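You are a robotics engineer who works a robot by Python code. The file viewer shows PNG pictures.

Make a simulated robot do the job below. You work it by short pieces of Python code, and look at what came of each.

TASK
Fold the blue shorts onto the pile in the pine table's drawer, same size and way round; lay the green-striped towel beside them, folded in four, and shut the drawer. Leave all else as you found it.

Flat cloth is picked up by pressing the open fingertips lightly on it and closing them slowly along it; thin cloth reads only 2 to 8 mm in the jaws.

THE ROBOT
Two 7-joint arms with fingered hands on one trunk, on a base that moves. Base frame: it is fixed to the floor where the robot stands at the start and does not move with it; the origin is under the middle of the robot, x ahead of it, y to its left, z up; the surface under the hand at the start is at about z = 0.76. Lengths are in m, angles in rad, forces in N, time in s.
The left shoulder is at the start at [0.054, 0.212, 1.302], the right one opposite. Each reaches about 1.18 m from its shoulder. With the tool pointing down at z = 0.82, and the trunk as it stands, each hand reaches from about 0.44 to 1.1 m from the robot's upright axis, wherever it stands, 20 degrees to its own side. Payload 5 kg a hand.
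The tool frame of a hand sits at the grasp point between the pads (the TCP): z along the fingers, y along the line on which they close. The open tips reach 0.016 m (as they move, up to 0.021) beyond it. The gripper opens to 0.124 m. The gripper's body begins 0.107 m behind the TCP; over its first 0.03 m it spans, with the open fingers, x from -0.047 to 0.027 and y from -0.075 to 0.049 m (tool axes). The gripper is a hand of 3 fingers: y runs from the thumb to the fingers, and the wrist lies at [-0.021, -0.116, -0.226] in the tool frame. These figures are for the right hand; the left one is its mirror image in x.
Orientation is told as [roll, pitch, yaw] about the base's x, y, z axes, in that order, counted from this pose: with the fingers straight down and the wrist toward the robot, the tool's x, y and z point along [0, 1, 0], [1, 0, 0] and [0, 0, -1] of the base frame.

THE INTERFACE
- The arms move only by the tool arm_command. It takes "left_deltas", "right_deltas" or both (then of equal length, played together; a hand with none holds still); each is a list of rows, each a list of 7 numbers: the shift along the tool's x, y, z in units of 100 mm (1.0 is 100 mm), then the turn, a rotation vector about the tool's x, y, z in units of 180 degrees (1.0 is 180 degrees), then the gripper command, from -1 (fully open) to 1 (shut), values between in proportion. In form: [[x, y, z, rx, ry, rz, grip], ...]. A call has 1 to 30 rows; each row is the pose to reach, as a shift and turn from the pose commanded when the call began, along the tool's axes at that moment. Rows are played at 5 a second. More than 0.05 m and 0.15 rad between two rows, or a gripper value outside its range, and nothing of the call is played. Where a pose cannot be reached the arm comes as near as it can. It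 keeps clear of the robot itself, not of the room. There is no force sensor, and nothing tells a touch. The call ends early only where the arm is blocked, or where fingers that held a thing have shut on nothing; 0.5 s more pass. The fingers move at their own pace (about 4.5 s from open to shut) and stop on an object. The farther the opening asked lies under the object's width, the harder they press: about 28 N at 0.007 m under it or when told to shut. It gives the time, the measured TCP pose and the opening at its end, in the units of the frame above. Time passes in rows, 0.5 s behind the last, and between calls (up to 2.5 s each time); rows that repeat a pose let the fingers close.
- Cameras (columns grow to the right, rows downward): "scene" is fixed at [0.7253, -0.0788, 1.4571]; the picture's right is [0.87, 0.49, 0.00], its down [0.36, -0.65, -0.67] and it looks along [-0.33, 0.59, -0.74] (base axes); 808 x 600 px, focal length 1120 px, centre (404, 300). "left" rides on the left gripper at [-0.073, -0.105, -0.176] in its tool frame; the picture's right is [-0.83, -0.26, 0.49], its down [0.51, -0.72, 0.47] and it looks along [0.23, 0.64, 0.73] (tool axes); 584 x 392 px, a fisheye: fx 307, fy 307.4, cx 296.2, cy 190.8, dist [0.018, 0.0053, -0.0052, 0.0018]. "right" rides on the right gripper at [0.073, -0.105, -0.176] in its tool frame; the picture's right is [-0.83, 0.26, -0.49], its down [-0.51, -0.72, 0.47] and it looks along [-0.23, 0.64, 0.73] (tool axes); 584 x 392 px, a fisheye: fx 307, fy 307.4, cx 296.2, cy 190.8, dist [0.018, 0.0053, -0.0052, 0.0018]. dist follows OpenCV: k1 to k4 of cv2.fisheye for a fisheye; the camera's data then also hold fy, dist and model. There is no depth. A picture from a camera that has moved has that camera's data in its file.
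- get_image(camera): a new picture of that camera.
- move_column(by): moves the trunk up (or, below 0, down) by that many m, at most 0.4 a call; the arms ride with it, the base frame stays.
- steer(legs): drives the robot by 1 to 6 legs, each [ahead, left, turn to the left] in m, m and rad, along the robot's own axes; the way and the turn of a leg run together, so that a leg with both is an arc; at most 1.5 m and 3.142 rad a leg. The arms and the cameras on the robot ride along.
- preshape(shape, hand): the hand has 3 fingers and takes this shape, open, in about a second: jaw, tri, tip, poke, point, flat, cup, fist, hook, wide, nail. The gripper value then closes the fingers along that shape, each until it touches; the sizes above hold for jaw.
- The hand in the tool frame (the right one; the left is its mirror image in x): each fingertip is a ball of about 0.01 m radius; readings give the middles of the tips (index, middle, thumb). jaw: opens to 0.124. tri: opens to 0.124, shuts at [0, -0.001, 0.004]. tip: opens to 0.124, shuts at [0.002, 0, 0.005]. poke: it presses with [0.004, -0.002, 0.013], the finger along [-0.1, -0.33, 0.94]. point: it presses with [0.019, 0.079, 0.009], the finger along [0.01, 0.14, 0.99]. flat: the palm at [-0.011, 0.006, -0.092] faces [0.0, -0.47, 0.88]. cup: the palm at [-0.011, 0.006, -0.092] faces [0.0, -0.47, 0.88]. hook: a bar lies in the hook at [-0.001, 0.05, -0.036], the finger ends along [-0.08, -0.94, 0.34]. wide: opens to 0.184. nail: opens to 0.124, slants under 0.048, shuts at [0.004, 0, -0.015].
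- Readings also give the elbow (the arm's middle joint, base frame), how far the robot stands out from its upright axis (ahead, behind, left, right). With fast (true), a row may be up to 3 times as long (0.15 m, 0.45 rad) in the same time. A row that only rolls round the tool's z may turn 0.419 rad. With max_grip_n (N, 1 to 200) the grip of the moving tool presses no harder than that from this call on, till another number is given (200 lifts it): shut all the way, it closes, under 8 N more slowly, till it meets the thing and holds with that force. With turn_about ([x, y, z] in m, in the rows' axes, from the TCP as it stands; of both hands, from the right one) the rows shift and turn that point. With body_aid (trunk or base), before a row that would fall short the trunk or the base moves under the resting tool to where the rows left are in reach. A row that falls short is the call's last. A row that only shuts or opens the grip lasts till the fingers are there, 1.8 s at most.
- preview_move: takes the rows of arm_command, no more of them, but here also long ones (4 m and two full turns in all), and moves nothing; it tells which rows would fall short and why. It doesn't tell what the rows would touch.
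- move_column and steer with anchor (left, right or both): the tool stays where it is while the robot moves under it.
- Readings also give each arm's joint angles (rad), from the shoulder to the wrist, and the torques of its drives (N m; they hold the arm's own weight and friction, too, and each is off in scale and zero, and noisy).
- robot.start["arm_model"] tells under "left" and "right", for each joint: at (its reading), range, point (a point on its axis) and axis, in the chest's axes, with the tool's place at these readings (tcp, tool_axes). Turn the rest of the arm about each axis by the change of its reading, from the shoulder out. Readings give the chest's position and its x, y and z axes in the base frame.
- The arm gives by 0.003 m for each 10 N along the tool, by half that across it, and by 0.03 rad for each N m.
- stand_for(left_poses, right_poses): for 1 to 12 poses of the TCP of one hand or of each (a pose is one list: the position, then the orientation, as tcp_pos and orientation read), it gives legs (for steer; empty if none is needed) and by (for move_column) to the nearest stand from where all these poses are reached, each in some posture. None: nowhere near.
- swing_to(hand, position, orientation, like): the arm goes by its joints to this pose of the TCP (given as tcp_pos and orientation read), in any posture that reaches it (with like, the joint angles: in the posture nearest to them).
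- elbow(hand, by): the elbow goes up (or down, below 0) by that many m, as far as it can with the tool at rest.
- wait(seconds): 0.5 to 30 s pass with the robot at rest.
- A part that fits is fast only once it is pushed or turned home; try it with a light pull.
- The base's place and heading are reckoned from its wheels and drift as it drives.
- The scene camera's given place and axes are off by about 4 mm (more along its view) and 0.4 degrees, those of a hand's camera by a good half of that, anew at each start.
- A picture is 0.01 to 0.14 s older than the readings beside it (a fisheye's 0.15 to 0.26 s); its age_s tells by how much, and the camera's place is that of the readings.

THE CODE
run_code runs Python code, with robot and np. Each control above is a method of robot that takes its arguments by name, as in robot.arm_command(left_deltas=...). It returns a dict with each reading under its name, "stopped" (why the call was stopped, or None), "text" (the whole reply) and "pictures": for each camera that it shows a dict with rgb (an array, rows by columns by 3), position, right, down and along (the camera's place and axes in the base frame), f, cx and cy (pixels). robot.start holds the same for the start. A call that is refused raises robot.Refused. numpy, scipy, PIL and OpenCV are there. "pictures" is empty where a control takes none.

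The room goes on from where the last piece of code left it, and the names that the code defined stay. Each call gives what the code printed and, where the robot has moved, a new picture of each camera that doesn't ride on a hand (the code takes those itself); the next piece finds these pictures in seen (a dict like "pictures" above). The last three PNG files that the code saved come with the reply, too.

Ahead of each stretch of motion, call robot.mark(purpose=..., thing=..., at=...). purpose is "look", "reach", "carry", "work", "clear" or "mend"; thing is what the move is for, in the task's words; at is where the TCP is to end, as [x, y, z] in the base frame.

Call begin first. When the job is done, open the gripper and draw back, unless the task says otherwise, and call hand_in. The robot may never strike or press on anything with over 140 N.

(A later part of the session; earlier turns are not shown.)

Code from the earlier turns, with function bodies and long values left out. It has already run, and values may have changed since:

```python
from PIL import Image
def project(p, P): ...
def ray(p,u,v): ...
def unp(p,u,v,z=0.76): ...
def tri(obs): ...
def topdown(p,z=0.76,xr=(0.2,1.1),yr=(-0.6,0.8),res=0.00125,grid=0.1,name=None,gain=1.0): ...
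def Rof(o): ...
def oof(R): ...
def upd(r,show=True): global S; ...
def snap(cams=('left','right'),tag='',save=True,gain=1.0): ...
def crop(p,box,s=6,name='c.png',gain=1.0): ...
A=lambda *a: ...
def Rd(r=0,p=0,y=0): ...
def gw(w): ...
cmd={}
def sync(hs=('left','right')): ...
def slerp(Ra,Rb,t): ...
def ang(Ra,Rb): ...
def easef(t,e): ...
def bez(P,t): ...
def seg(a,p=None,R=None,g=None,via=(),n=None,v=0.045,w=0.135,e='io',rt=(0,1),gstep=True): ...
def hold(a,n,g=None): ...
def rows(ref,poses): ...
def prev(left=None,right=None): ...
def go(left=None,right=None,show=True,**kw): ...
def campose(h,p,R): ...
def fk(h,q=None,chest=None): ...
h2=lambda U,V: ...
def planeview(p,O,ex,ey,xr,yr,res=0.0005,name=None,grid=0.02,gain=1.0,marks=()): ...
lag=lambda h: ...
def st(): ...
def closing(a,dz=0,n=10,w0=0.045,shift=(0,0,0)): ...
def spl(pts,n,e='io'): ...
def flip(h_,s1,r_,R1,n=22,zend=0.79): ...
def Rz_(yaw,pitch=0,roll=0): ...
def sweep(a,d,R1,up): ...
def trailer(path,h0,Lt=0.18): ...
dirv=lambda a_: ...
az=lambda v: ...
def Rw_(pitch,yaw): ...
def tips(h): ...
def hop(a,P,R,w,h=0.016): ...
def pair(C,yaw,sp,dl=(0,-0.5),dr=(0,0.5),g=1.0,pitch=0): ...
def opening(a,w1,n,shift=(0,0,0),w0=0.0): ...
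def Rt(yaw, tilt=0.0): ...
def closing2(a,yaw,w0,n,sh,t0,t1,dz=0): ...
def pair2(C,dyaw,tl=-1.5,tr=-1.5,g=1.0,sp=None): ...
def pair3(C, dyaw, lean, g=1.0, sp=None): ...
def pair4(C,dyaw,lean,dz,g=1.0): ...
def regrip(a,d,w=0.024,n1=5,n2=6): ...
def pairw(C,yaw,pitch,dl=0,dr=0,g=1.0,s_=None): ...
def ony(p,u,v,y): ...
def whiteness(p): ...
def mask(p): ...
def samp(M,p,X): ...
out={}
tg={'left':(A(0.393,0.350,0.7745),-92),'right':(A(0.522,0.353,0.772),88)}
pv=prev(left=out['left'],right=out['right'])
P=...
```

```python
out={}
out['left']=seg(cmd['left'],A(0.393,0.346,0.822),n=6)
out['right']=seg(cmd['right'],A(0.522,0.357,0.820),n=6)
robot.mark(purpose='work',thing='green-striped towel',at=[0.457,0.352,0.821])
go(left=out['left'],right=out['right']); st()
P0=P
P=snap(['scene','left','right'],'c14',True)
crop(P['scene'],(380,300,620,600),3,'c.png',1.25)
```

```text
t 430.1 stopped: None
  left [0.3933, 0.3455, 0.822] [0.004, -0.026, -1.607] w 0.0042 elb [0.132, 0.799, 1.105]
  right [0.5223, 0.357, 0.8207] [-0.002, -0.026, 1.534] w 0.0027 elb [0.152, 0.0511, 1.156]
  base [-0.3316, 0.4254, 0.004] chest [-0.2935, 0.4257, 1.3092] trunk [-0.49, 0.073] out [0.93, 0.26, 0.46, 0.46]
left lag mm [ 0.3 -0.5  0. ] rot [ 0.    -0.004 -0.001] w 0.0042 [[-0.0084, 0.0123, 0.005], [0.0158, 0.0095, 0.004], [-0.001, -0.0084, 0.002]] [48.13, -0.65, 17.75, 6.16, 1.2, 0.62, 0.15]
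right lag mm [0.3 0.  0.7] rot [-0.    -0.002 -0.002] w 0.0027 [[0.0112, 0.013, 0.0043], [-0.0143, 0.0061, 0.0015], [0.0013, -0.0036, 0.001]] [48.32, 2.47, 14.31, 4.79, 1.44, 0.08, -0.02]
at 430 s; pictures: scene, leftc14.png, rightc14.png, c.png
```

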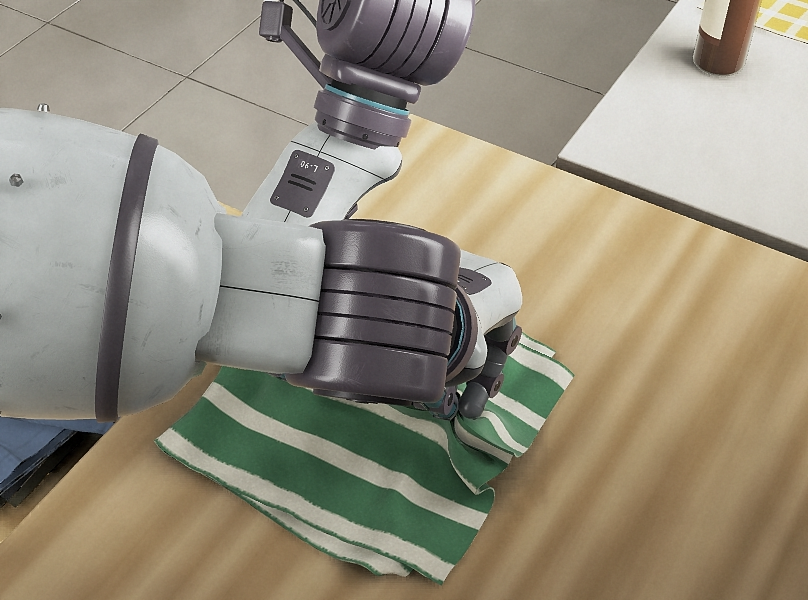

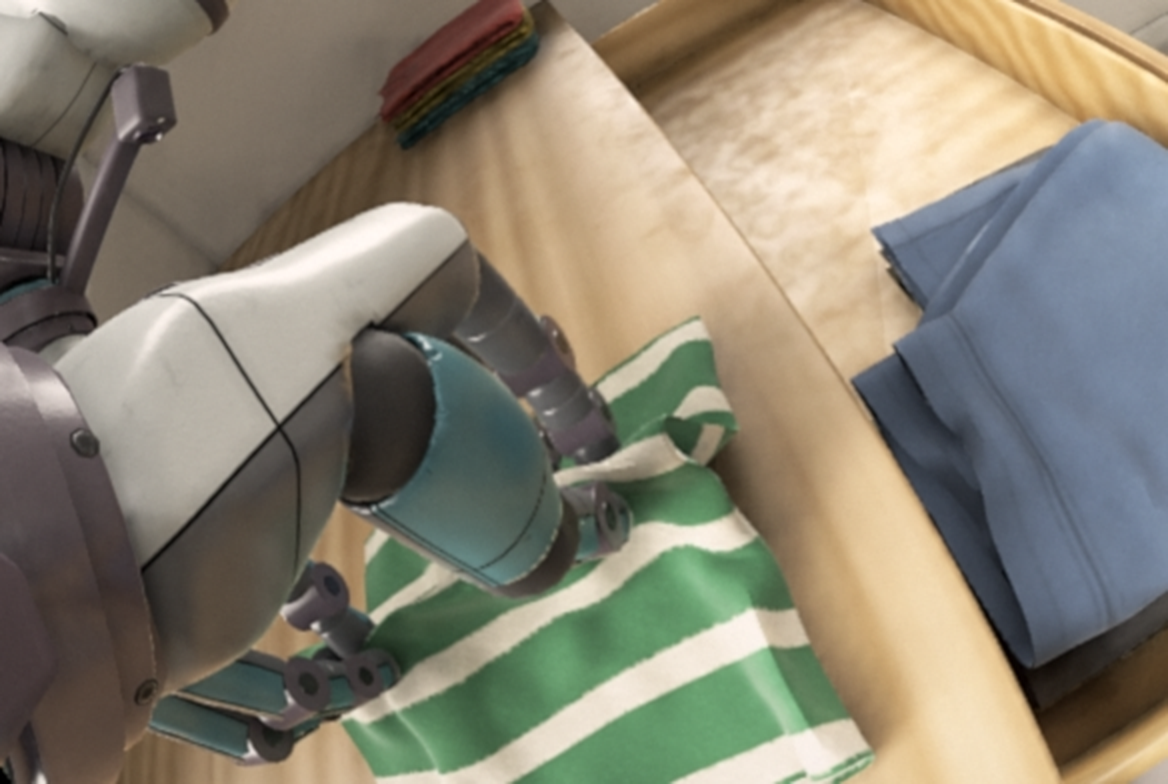

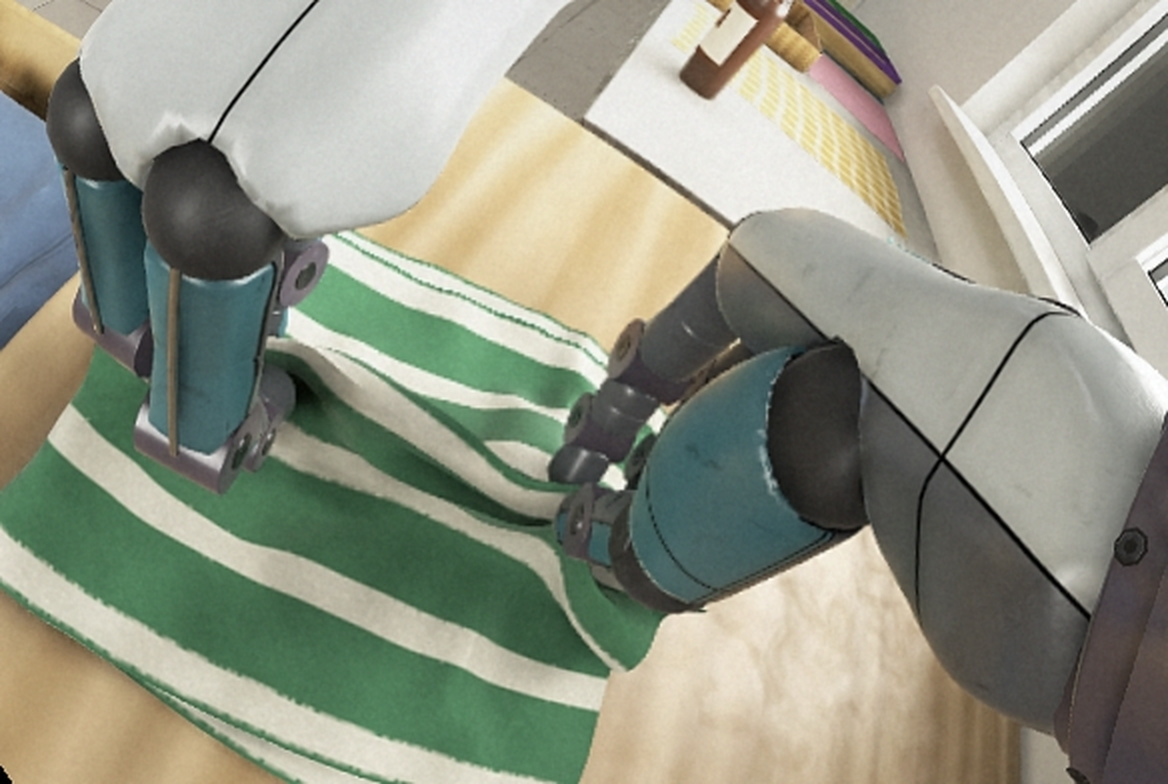

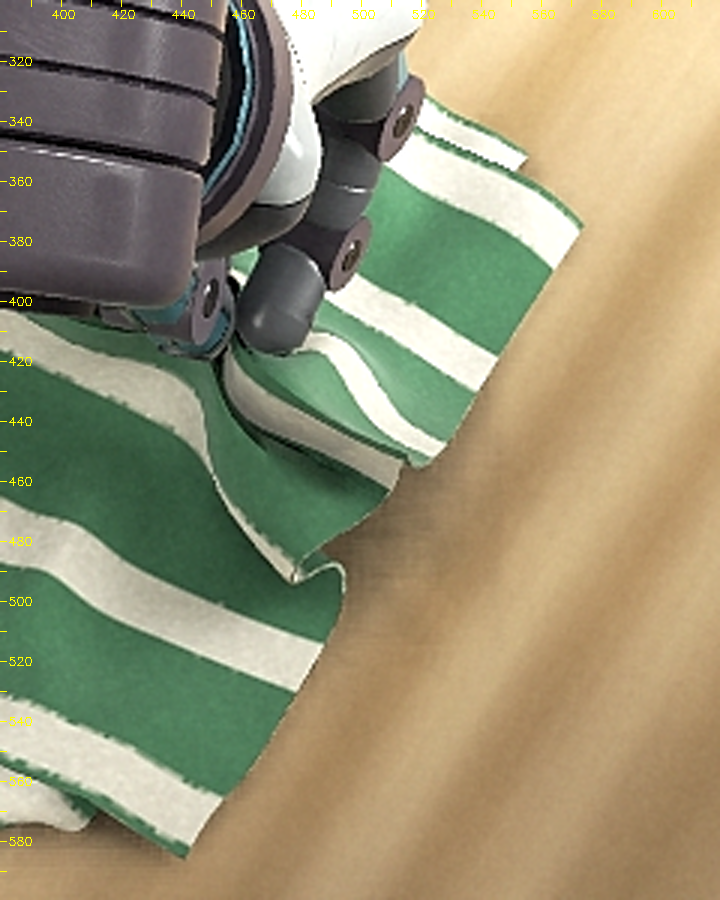

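```python
ps=P['scene']
for nm,uv in [('top R corner',(441,585)),('bot R',(404,576)),('top L corner',(573,374)),('bot L corner',(555,353)),('fold R',(155,442))]:
    print(nm,np.round(unp(ps,*uv,0.764),3))
print(np.round(tips('right'),3),np.round(tips('left'),3))
crop(P['right'],(110,130,350,350),4,'c.png',1.25)
crop(P['left'],(130,190,380,392),4,'c2.png',1.25)
```

```text
top R corner [0.568 0.254 0.764]
bot R [0.543 0.248 0.764]
top L corner [0.574 0.466 0.764]
bot L corner [0.553 0.479 0.764]
fold R [0.326 0.253 0.764]
[[0.512 0.371 0.817]
 [0.537 0.363 0.819]
 [0.521 0.353 0.82 ]] [[0.384 0.333 0.817]
 [0.409 0.335 0.818]
 [0.393 0.354 0.82 ]]
at 430 s; pictures: c.png, c2.png
```

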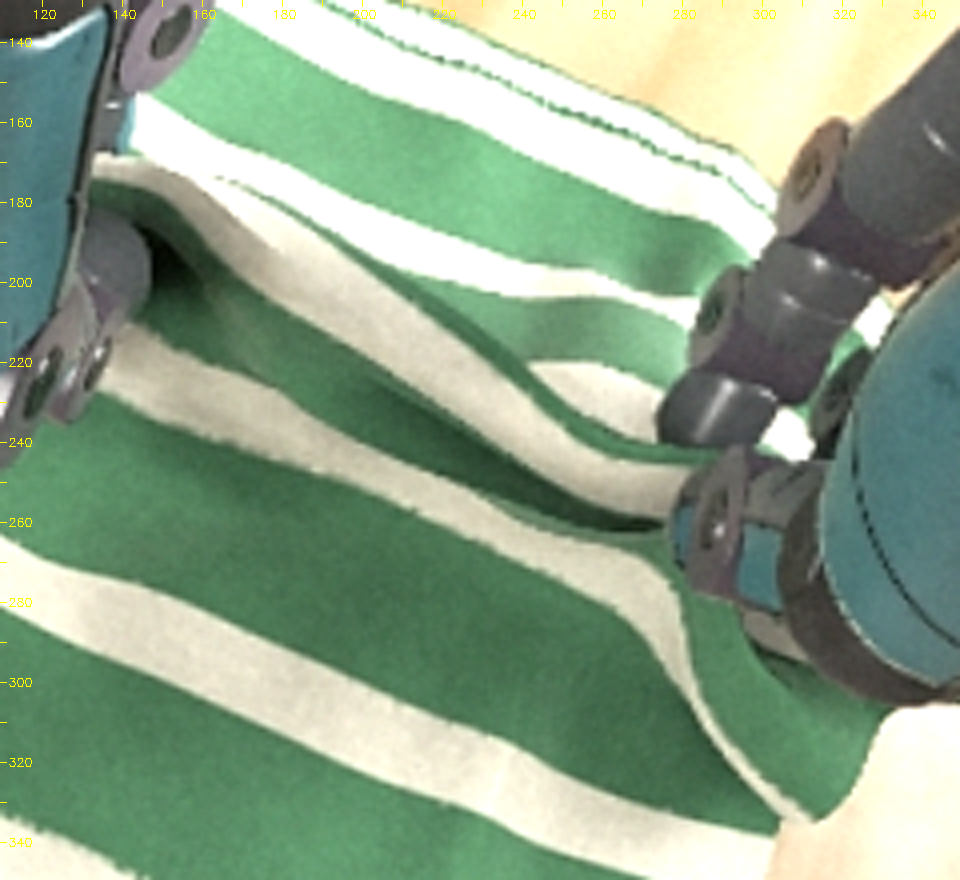

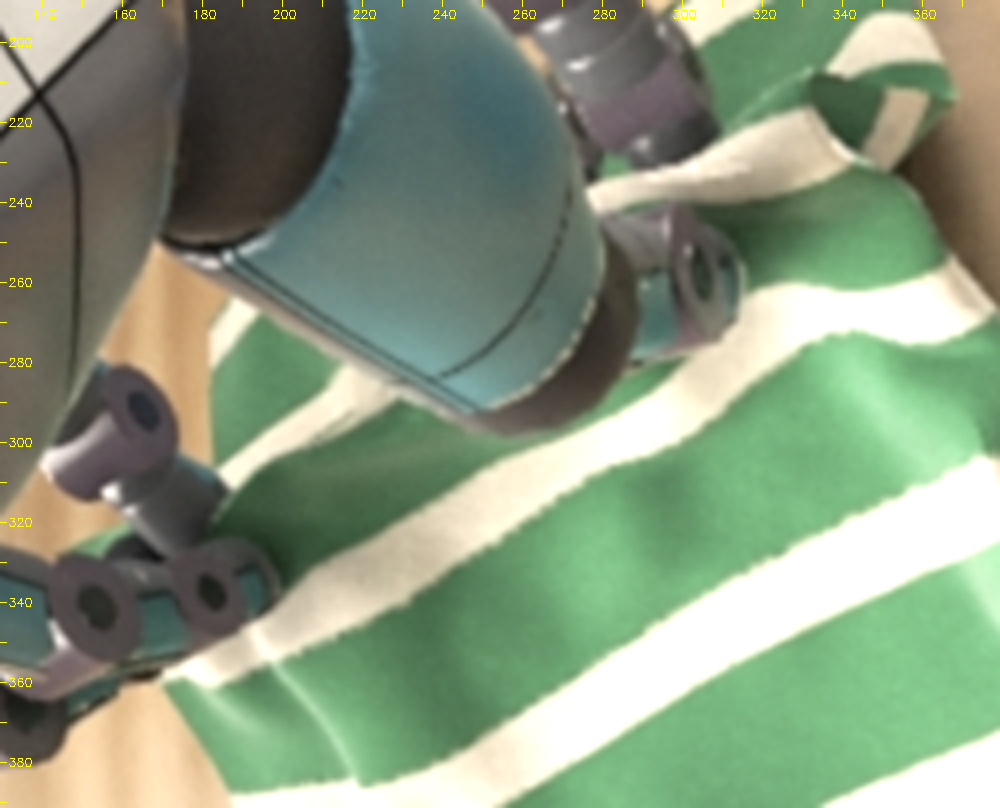

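```python
a=cmd['right']
o=[]
for i in range(1,10):
    f_=i/9
    o.append((a[0]+A(-0.002,0.002,-0.036)*f_**1.6,Rt(88,-0.8),gw(min(0.046,0.046*(i+1)/9))))
o+=closing(o[-1],0,10,0.046)
pv=prev(right=o)
if 'every row' in pv['text']:
    robot.mark(purpose='mend',thing='green-striped towel',at=[0.52,0.359,0.784])
    go(right=o); st()
    P=snap(['scene','left','right'],'c15',True)
    crop(P['scene'],(380,300,620,600),3,'c.png',1.25)
```

```text
every row is in reach
right fingertips at the last pose, as now bent (base frame): [[0.51, 0.373, 0.78], [0.535, 0.364, 0.784], [0.517, 0.356, 0.784]]
t 435.8 stopped: None
  left [0.3929, 0.3464, 0.8218] [0.004, -0.026, -1.607] w 0.0045 elb [0.1311, 0.7989, 1.1049]
  right [0.5199, 0.3589, 0.7847] [0.002, -0.014, 1.533] w 0.0054 elb [0.1511, 0.0661, 1.1409]
  base [-0.3316, 0.4254, 0.004] chest [-0.2939, 0.4257, 1.3097] trunk [-0.49, 0.073] out [0.92, 0.26, 0.46, 0.44]
left lag mm [-0.1  0.4 -0.2] rot [ 0.    -0.004 -0.001] w 0.0045 [[-0.0084, 0.0123, 0.005], [0.0152, 0.0092, 0.0028], [-0.001, -0.0084, 0.002]] [46.53, -0.64, 17.92, 6.66, 1.11, 0.97, 0.33]
right lag mm [-0.1 -0.1  0.7] rot [ 0.     0.002 -0.003] w 0.0054 [[0.0083, 0.0124, 0.0034], [-0.0156, 0.0119, 0.0042], [0.0014, -0.0062, 0.0022]] [47.35, 1.91, 12.09, 4.21, 1.27, -0.12, 0.0]
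at 436 s; pictures: scene, leftc15.png, rightc15.png, c.png
```

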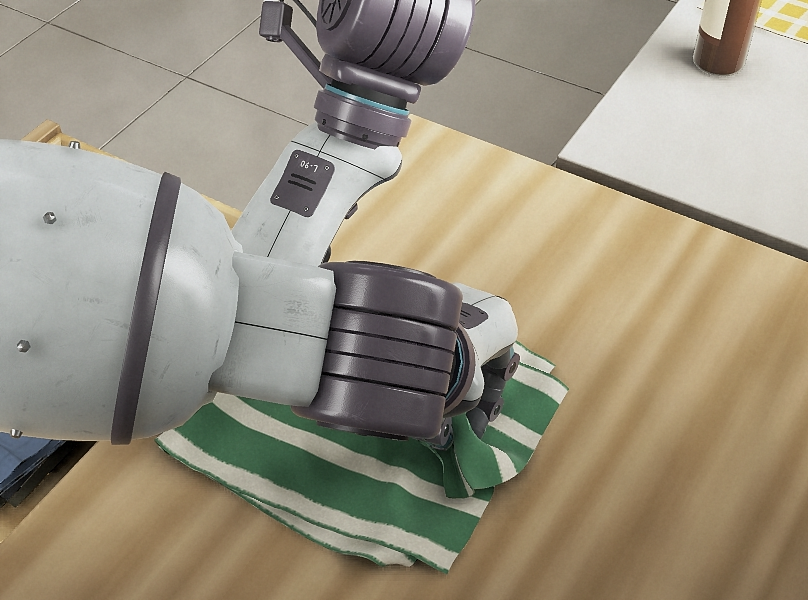

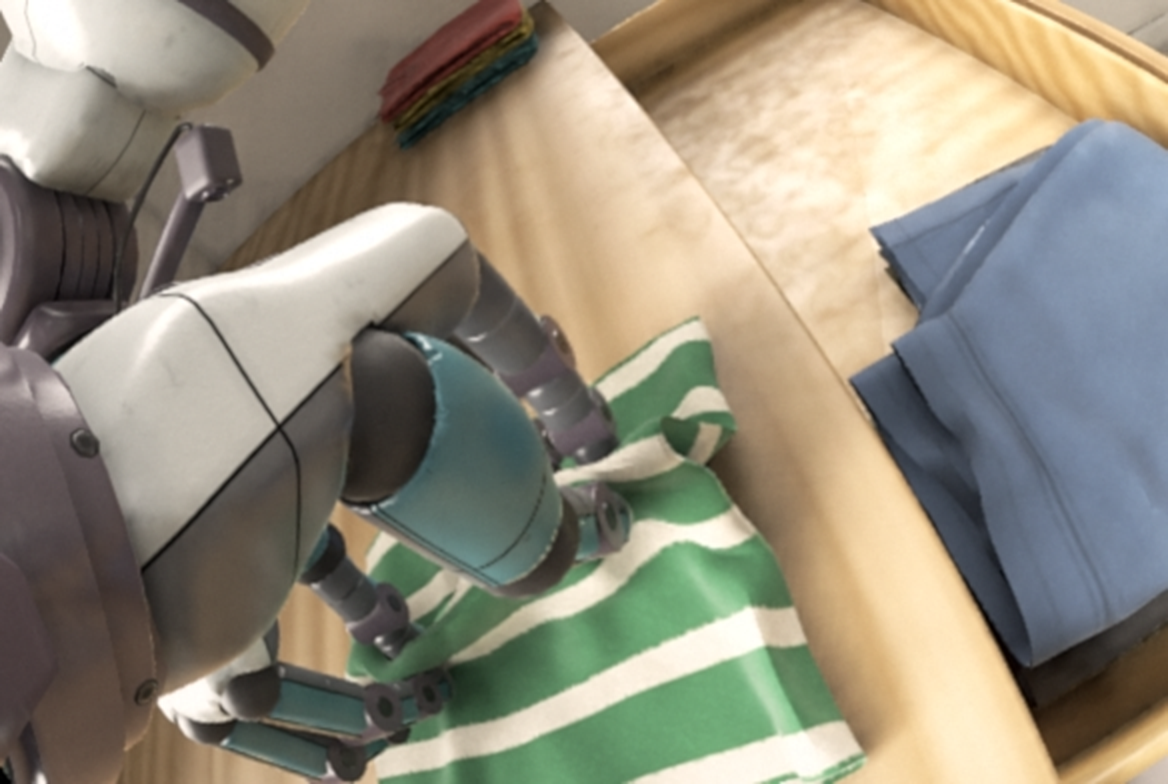

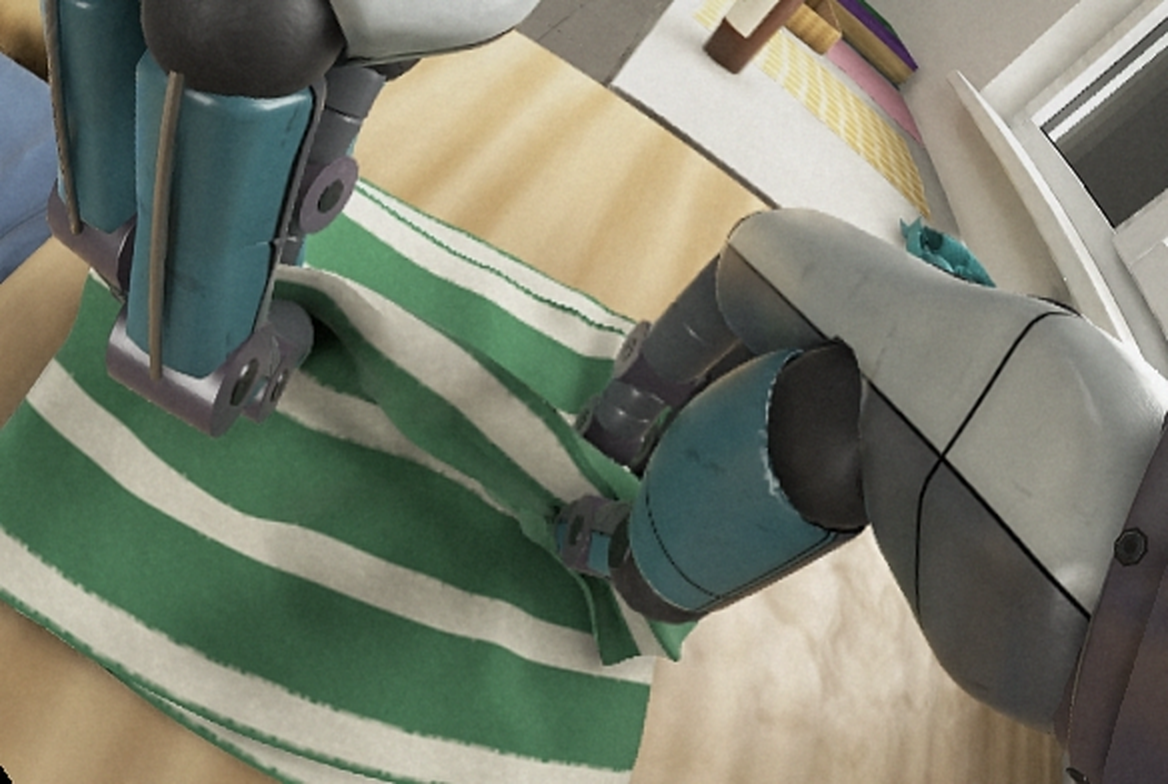

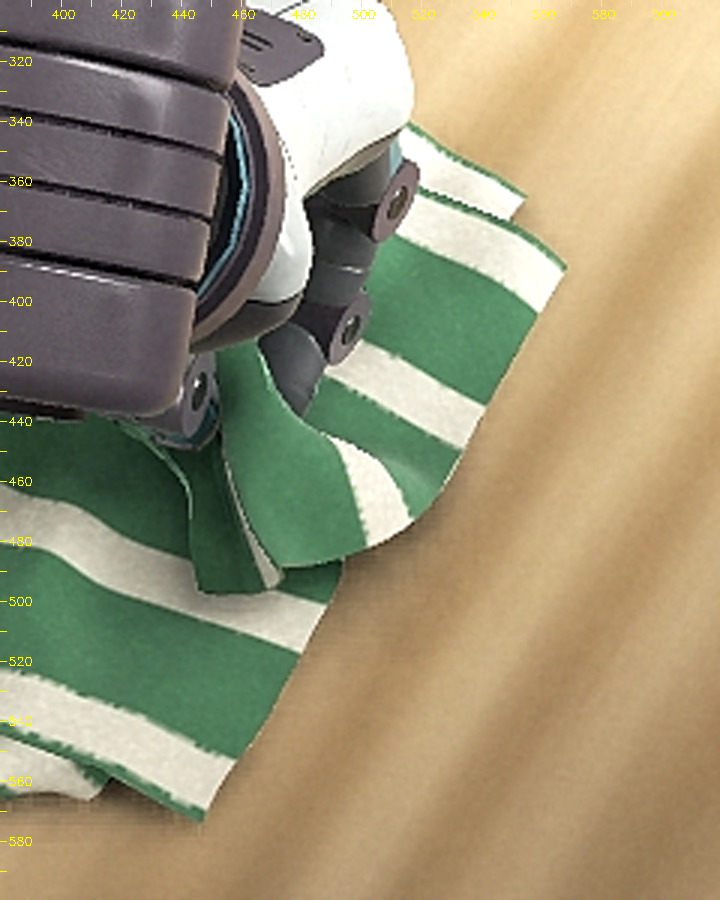

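```python
crop(P['right'],(210,170,380,350),6,'c.png',1.35)
crop(P['left'],(150,250,290,392),7,'c2.png',1.25)
crop(P['scene'],(400,390,540,530),7,'c3.png',1.5)
```

```text
at 436 s; pictures: c.png, c2.png, c3.png
```

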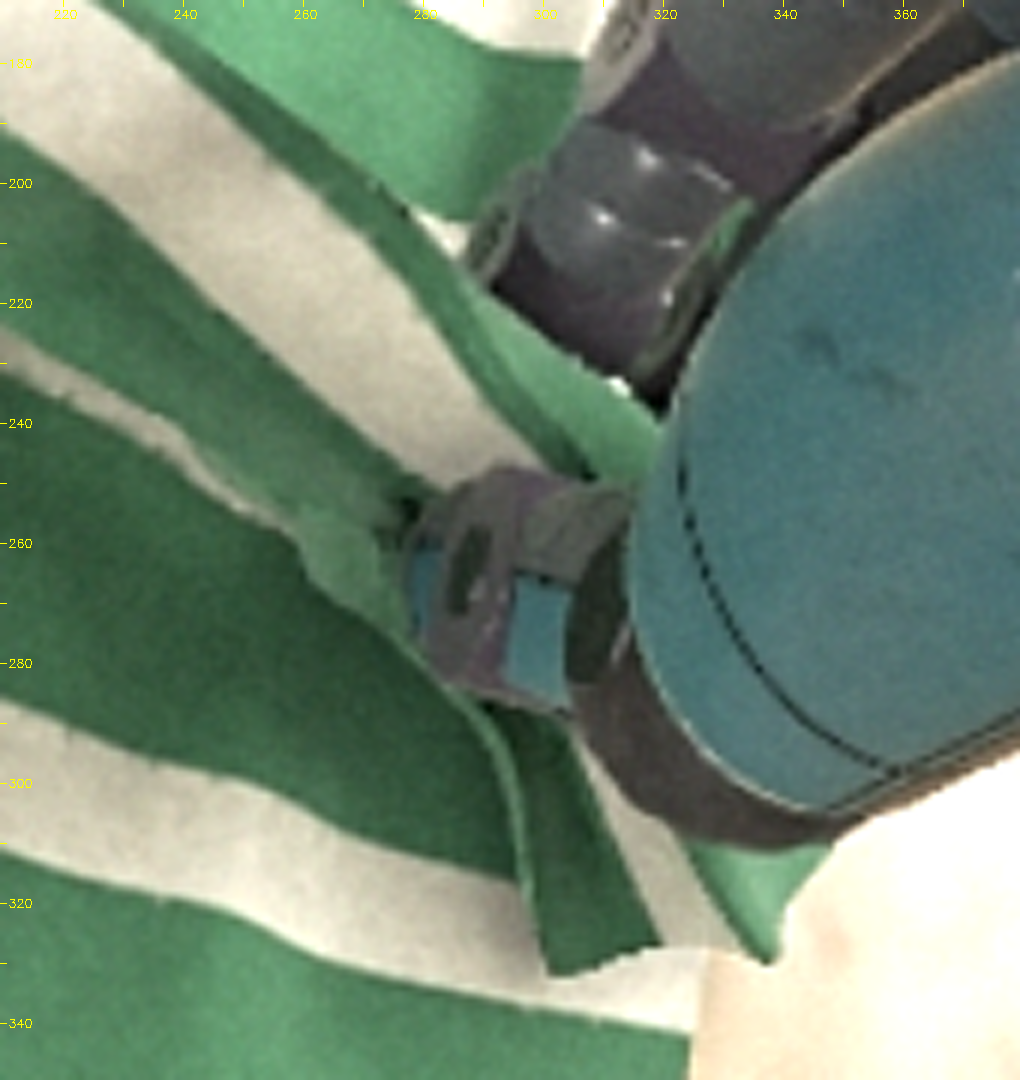

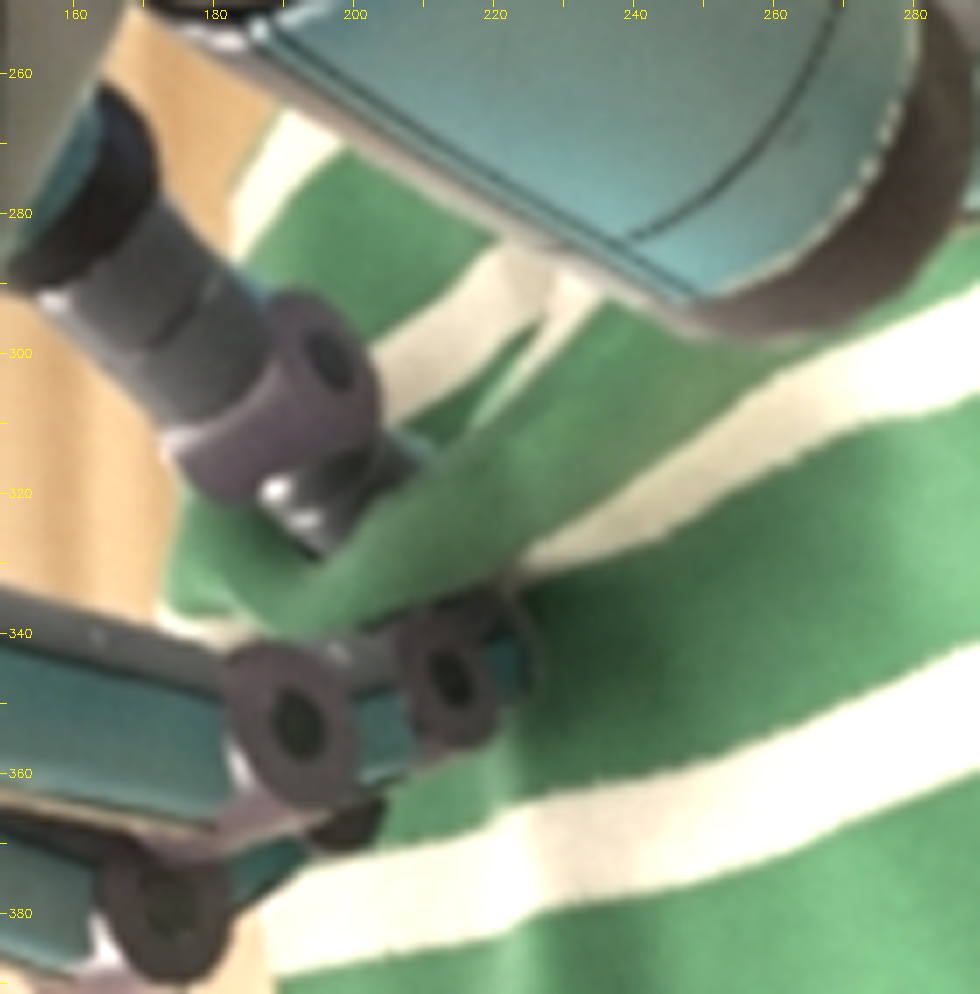

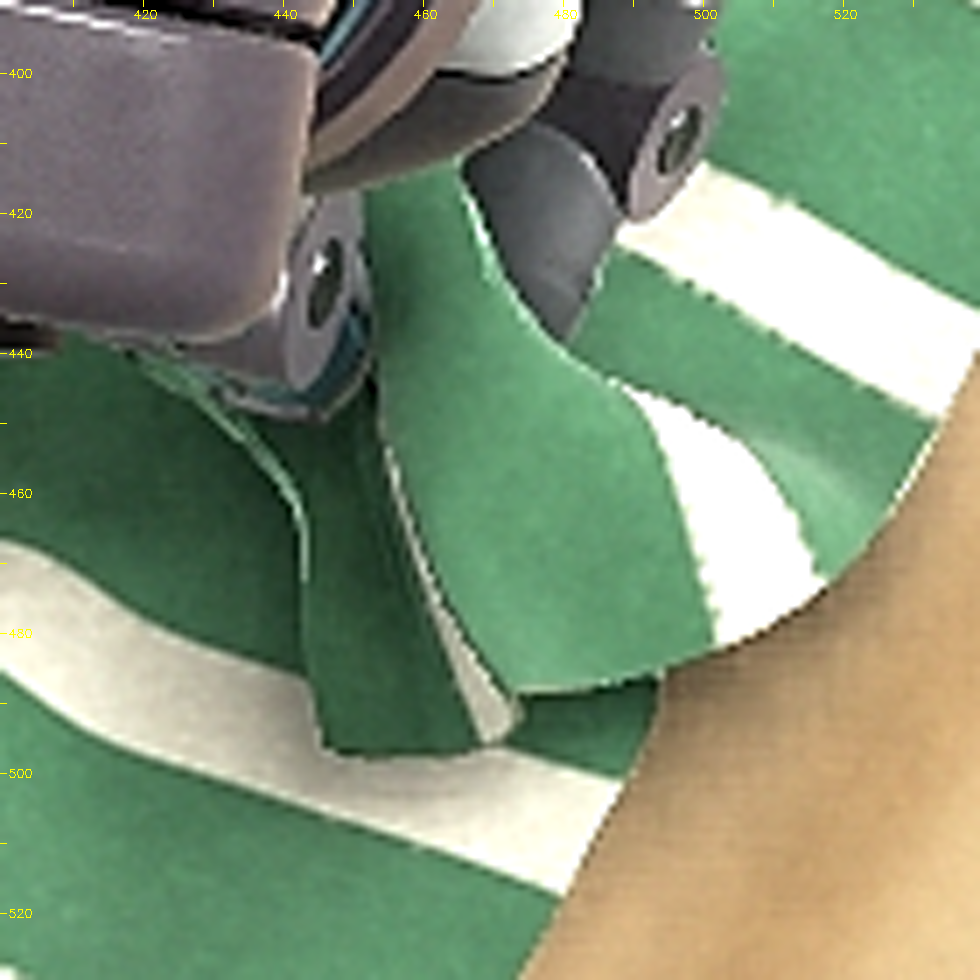

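```python
a=cmd['right']
o=seg(a,a[0]+A(0,0.018,0.024),n=5)
l=seg(cmd['left'],cmd['left'][0]+A(0,0.004,0.008),n=5)
robot.mark(purpose='mend',thing='green-striped towel',at=[0.52,0.377,0.808])
go(left=l,right=o); st()
P=snap(['scene','left','right'],'c16',True)
crop(P['scene'],(380,340,620,600),4,'c.png',1.3)
```

```text
t 437.2 stopped: None
  left [0.3928, 0.3501, 0.8297] [0.004, -0.026, -1.607] w 0.0045 elb [0.1311, 0.8039, 1.1082]
  right [0.5202, 0.3772, 0.8086] [0.0, -0.014, 1.533] w 0.005 elb [0.155, 0.067, 1.1511]
  base [-0.3316, 0.4254, 0.004] chest [-0.2938, 0.4257, 1.3097] trunk [-0.49, 0.073] out [0.93, 0.26, 0.47, 0.44]
left lag mm [-0.2  0.1 -0.3] rot [ 0.    -0.004 -0.001] w 0.0045 [[-0.0084, 0.0123, 0.005], [0.0152, 0.0092, 0.0028], [-0.001, -0.0084, 0.002]] [47.75, -0.03, 18.86, 6.29, 1.13, 0.78, 0.18]
right lag mm [0.2 0.2 0.6] rot [ 0.    -0.    -0.003] w 0.005 [[0.0105, 0.0117, 0.0048], [-0.0156, 0.0119, 0.0042], [0.0027, -0.0062, 0.0018]] [48.05, 0.55, 13.81, 3.94, 1.53, 0.0, -0.06]
at 437 s; pictures: scene, leftc16.png, rightc16.png, c.png
```

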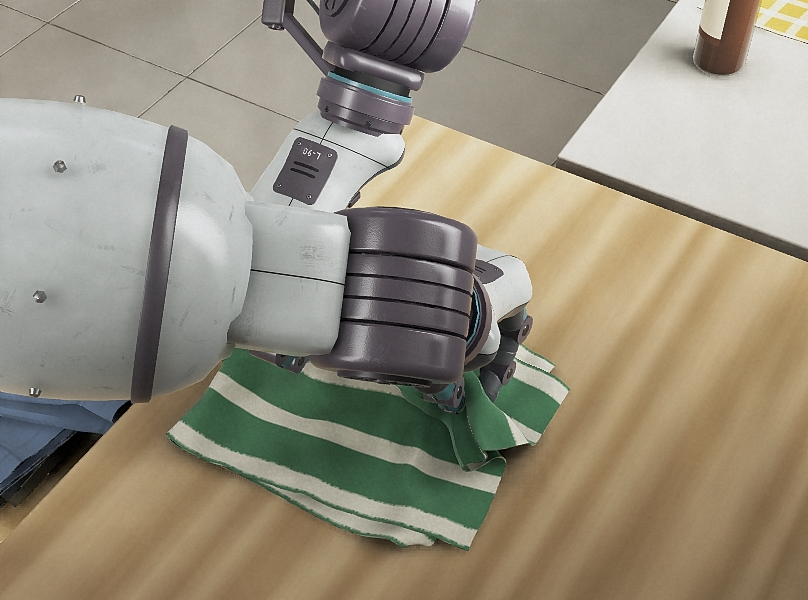

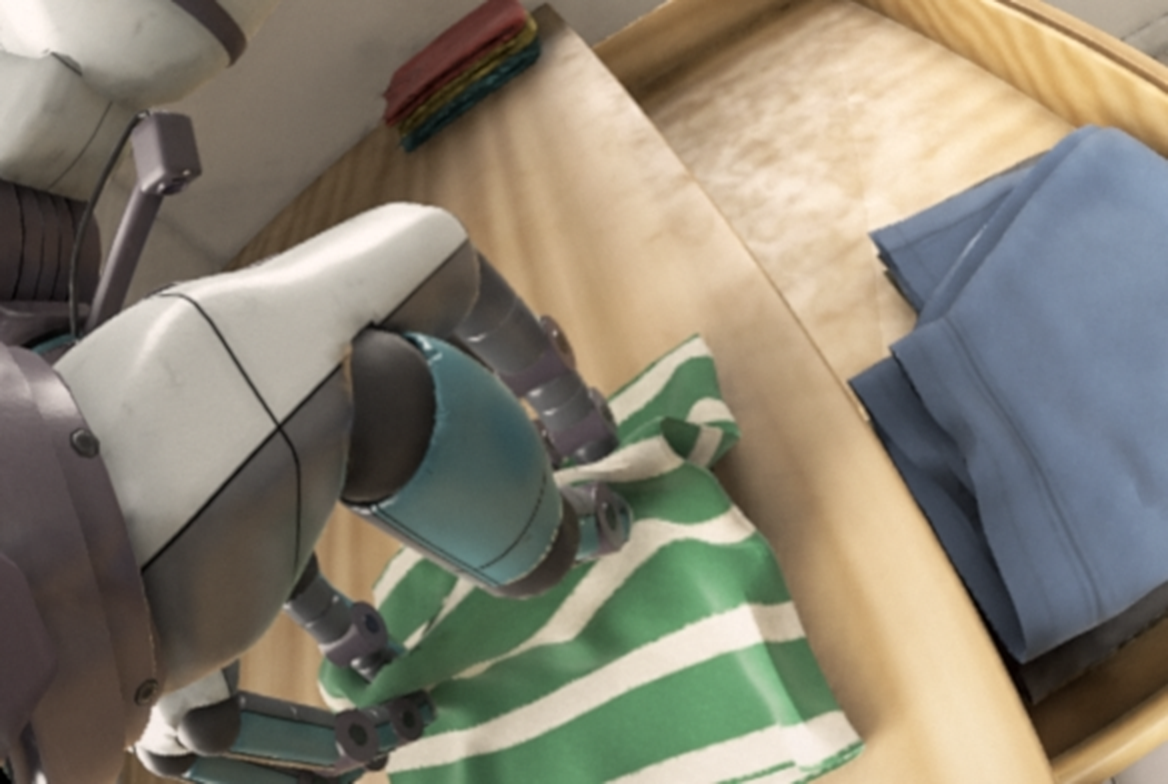

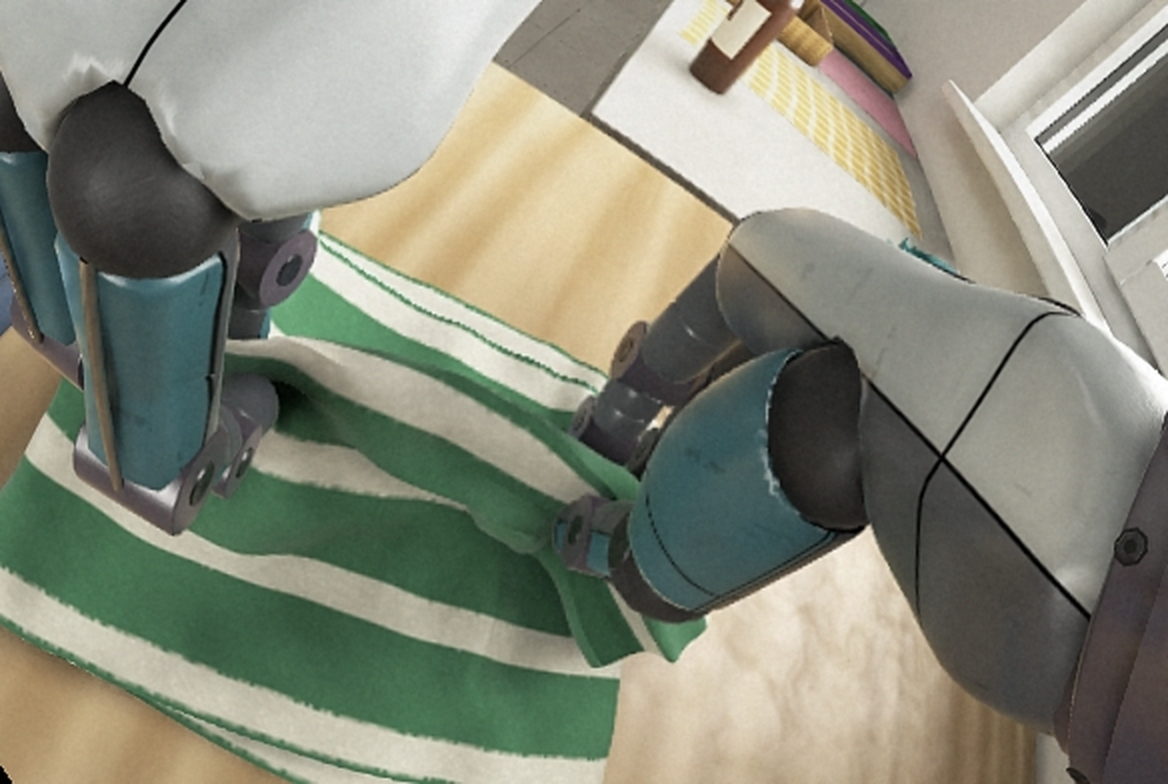

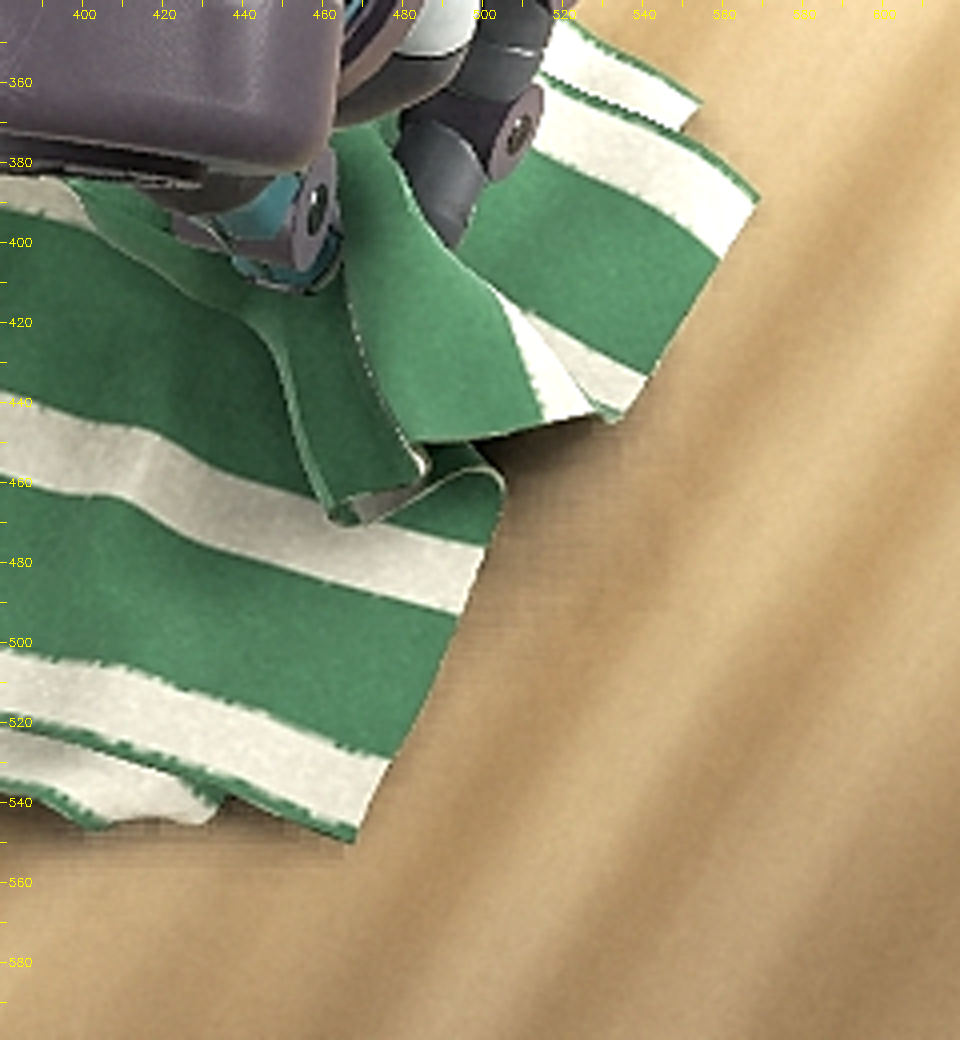

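```python
pl,pr,ps=P['left'],P['right'],P['scene']
for nm,a,b in [('fin tip far',(463,470),(598,666)),('s4 far',(486,456),(648,652)),('apex far',(483,449),(674,660)),('fin near',(437,418),(530,552)),('s2 far',(497,484),(616,692))]:
    print(nm,tri([(ps,*a),(pr,*h2(*b))]))
for nm,uv in [('top R corner',(468,550)),('bot R',(404,547)),('bot R2',(432,545)),('top L corner',(569,389)),('bot L corner',(555,365)),('fold R',(166,435))]:
    print(nm,np.round(unp(ps,*uv,0.764),3))
print(np.round(tips('right'),3))
```

```text
fin tip far (array([0.546, 0.329, 0.788]), [0.00029823177720586047, 0.00029823177720595496])
s4 far (array([0.558, 0.338, 0.801]), [0.0011479616747303116, 0.0011479616747304012])
apex far (array([0.558, 0.332, 0.817]), [0.0006721538088249317, 0.0006721538088249957])
fin near (array([0.509, 0.359, 0.789]), [2.5358197516163086e-05, 2.5358197516256673e-05])
s2 far (array([0.567, 0.332, 0.774]), [0.006157305763041505, 0.00615730576304135])
top R corner [0.572 0.287 0.764]
bot R [0.532 0.267 0.764]
bot R2 [0.549 0.278 0.764]
top L corner [0.577 0.451 0.764]
bot L corner [0.558 0.467 0.764]
fold R [0.329 0.263 0.764]
[[0.51  0.389 0.804]
 [0.536 0.389 0.805]
 [0.517 0.371 0.807]]
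at 437 s; pictures: none, as the robot has not moved
```

```python
a=cmd['right']; R_=Rt(88,-0.8)
o=[]
for i in range(1,11):
    f_=i/10
    o.append((A(0.519,0.377-0.015*f_,0.808+0.005*np.sin(np.pi*f_)-0.003*f_**3),R_,gw(min(0.06,0.06*(i+1)/10))))
o+=seg(o[-1],A(0.519,0.362,0.779),n=3)
for i in range(1,14):
    f_=i/13
    z=0.779+0.017*np.clip((f_-0.6)/0.4,0,1)**1.3
    o.append((A(0.519,0.362+0.007*min(1,f_/0.7),z),R_,gw(0.06*(1-f_)) if i<13 else 1.0))
o+=[o[-1]]*2
pv=prev(right=o)
if 'every row' in pv['text']:
    robot.mark(purpose='mend',thing='green-striped towel',at=[0.519,0.369,0.796])
    go(right=o); st()
    P=snap(['scene','left','right'],'c17',True)
    crop(P['scene'],(380,340,620,600),4,'c.png',1.3)
```

```text
every row is in reach
right fingertips at the last pose, as now bent (base frame): [[0.51, 0.382, 0.792], [0.536, 0.38, 0.793], [0.517, 0.362, 0.795]]
t 444.2 stopped: None
  left [0.393, 0.3502, 0.8299] [0.004, -0.026, -1.607] w 0.0045 elb [0.1311, 0.8039, 1.1082]
  right [0.519, 0.3689, 0.7965] [0.002, -0.014, 1.534] w 0.0072 elb [0.1541, 0.0651, 1.148]
  base [-0.3316, 0.4254, 0.004] chest [-0.2935, 0.4258, 1.3092] trunk [-0.49, 0.073] out [0.93, 0.26, 0.47, 0.44]
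left lag mm [ 0.   0.2 -0.1] rot [ 0.    -0.004 -0.001] w 0.0045 [[-0.0084, 0.0123, 0.005], [0.0152, 0.0092, 0.0028], [-0.001, -0.0084, 0.002]] [48.27, -0.49, 17.89, 5.5, 1.06, 0.88, 0.07]
right lag mm [ 0.  -0.1  0.5] rot [ 0.     0.002 -0.002] w 0.0072 [[0.006, 0.0145, 0.0046], [-0.0143, 0.0138, 0.004], [0.001, -0.007, 0.0013]] [48.46, 0.93, 13.52, 3.66, 1.4, 0.04, -0.08]
at 444 s; pictures: scene, leftc17.png, rightc17.png, c.png
```

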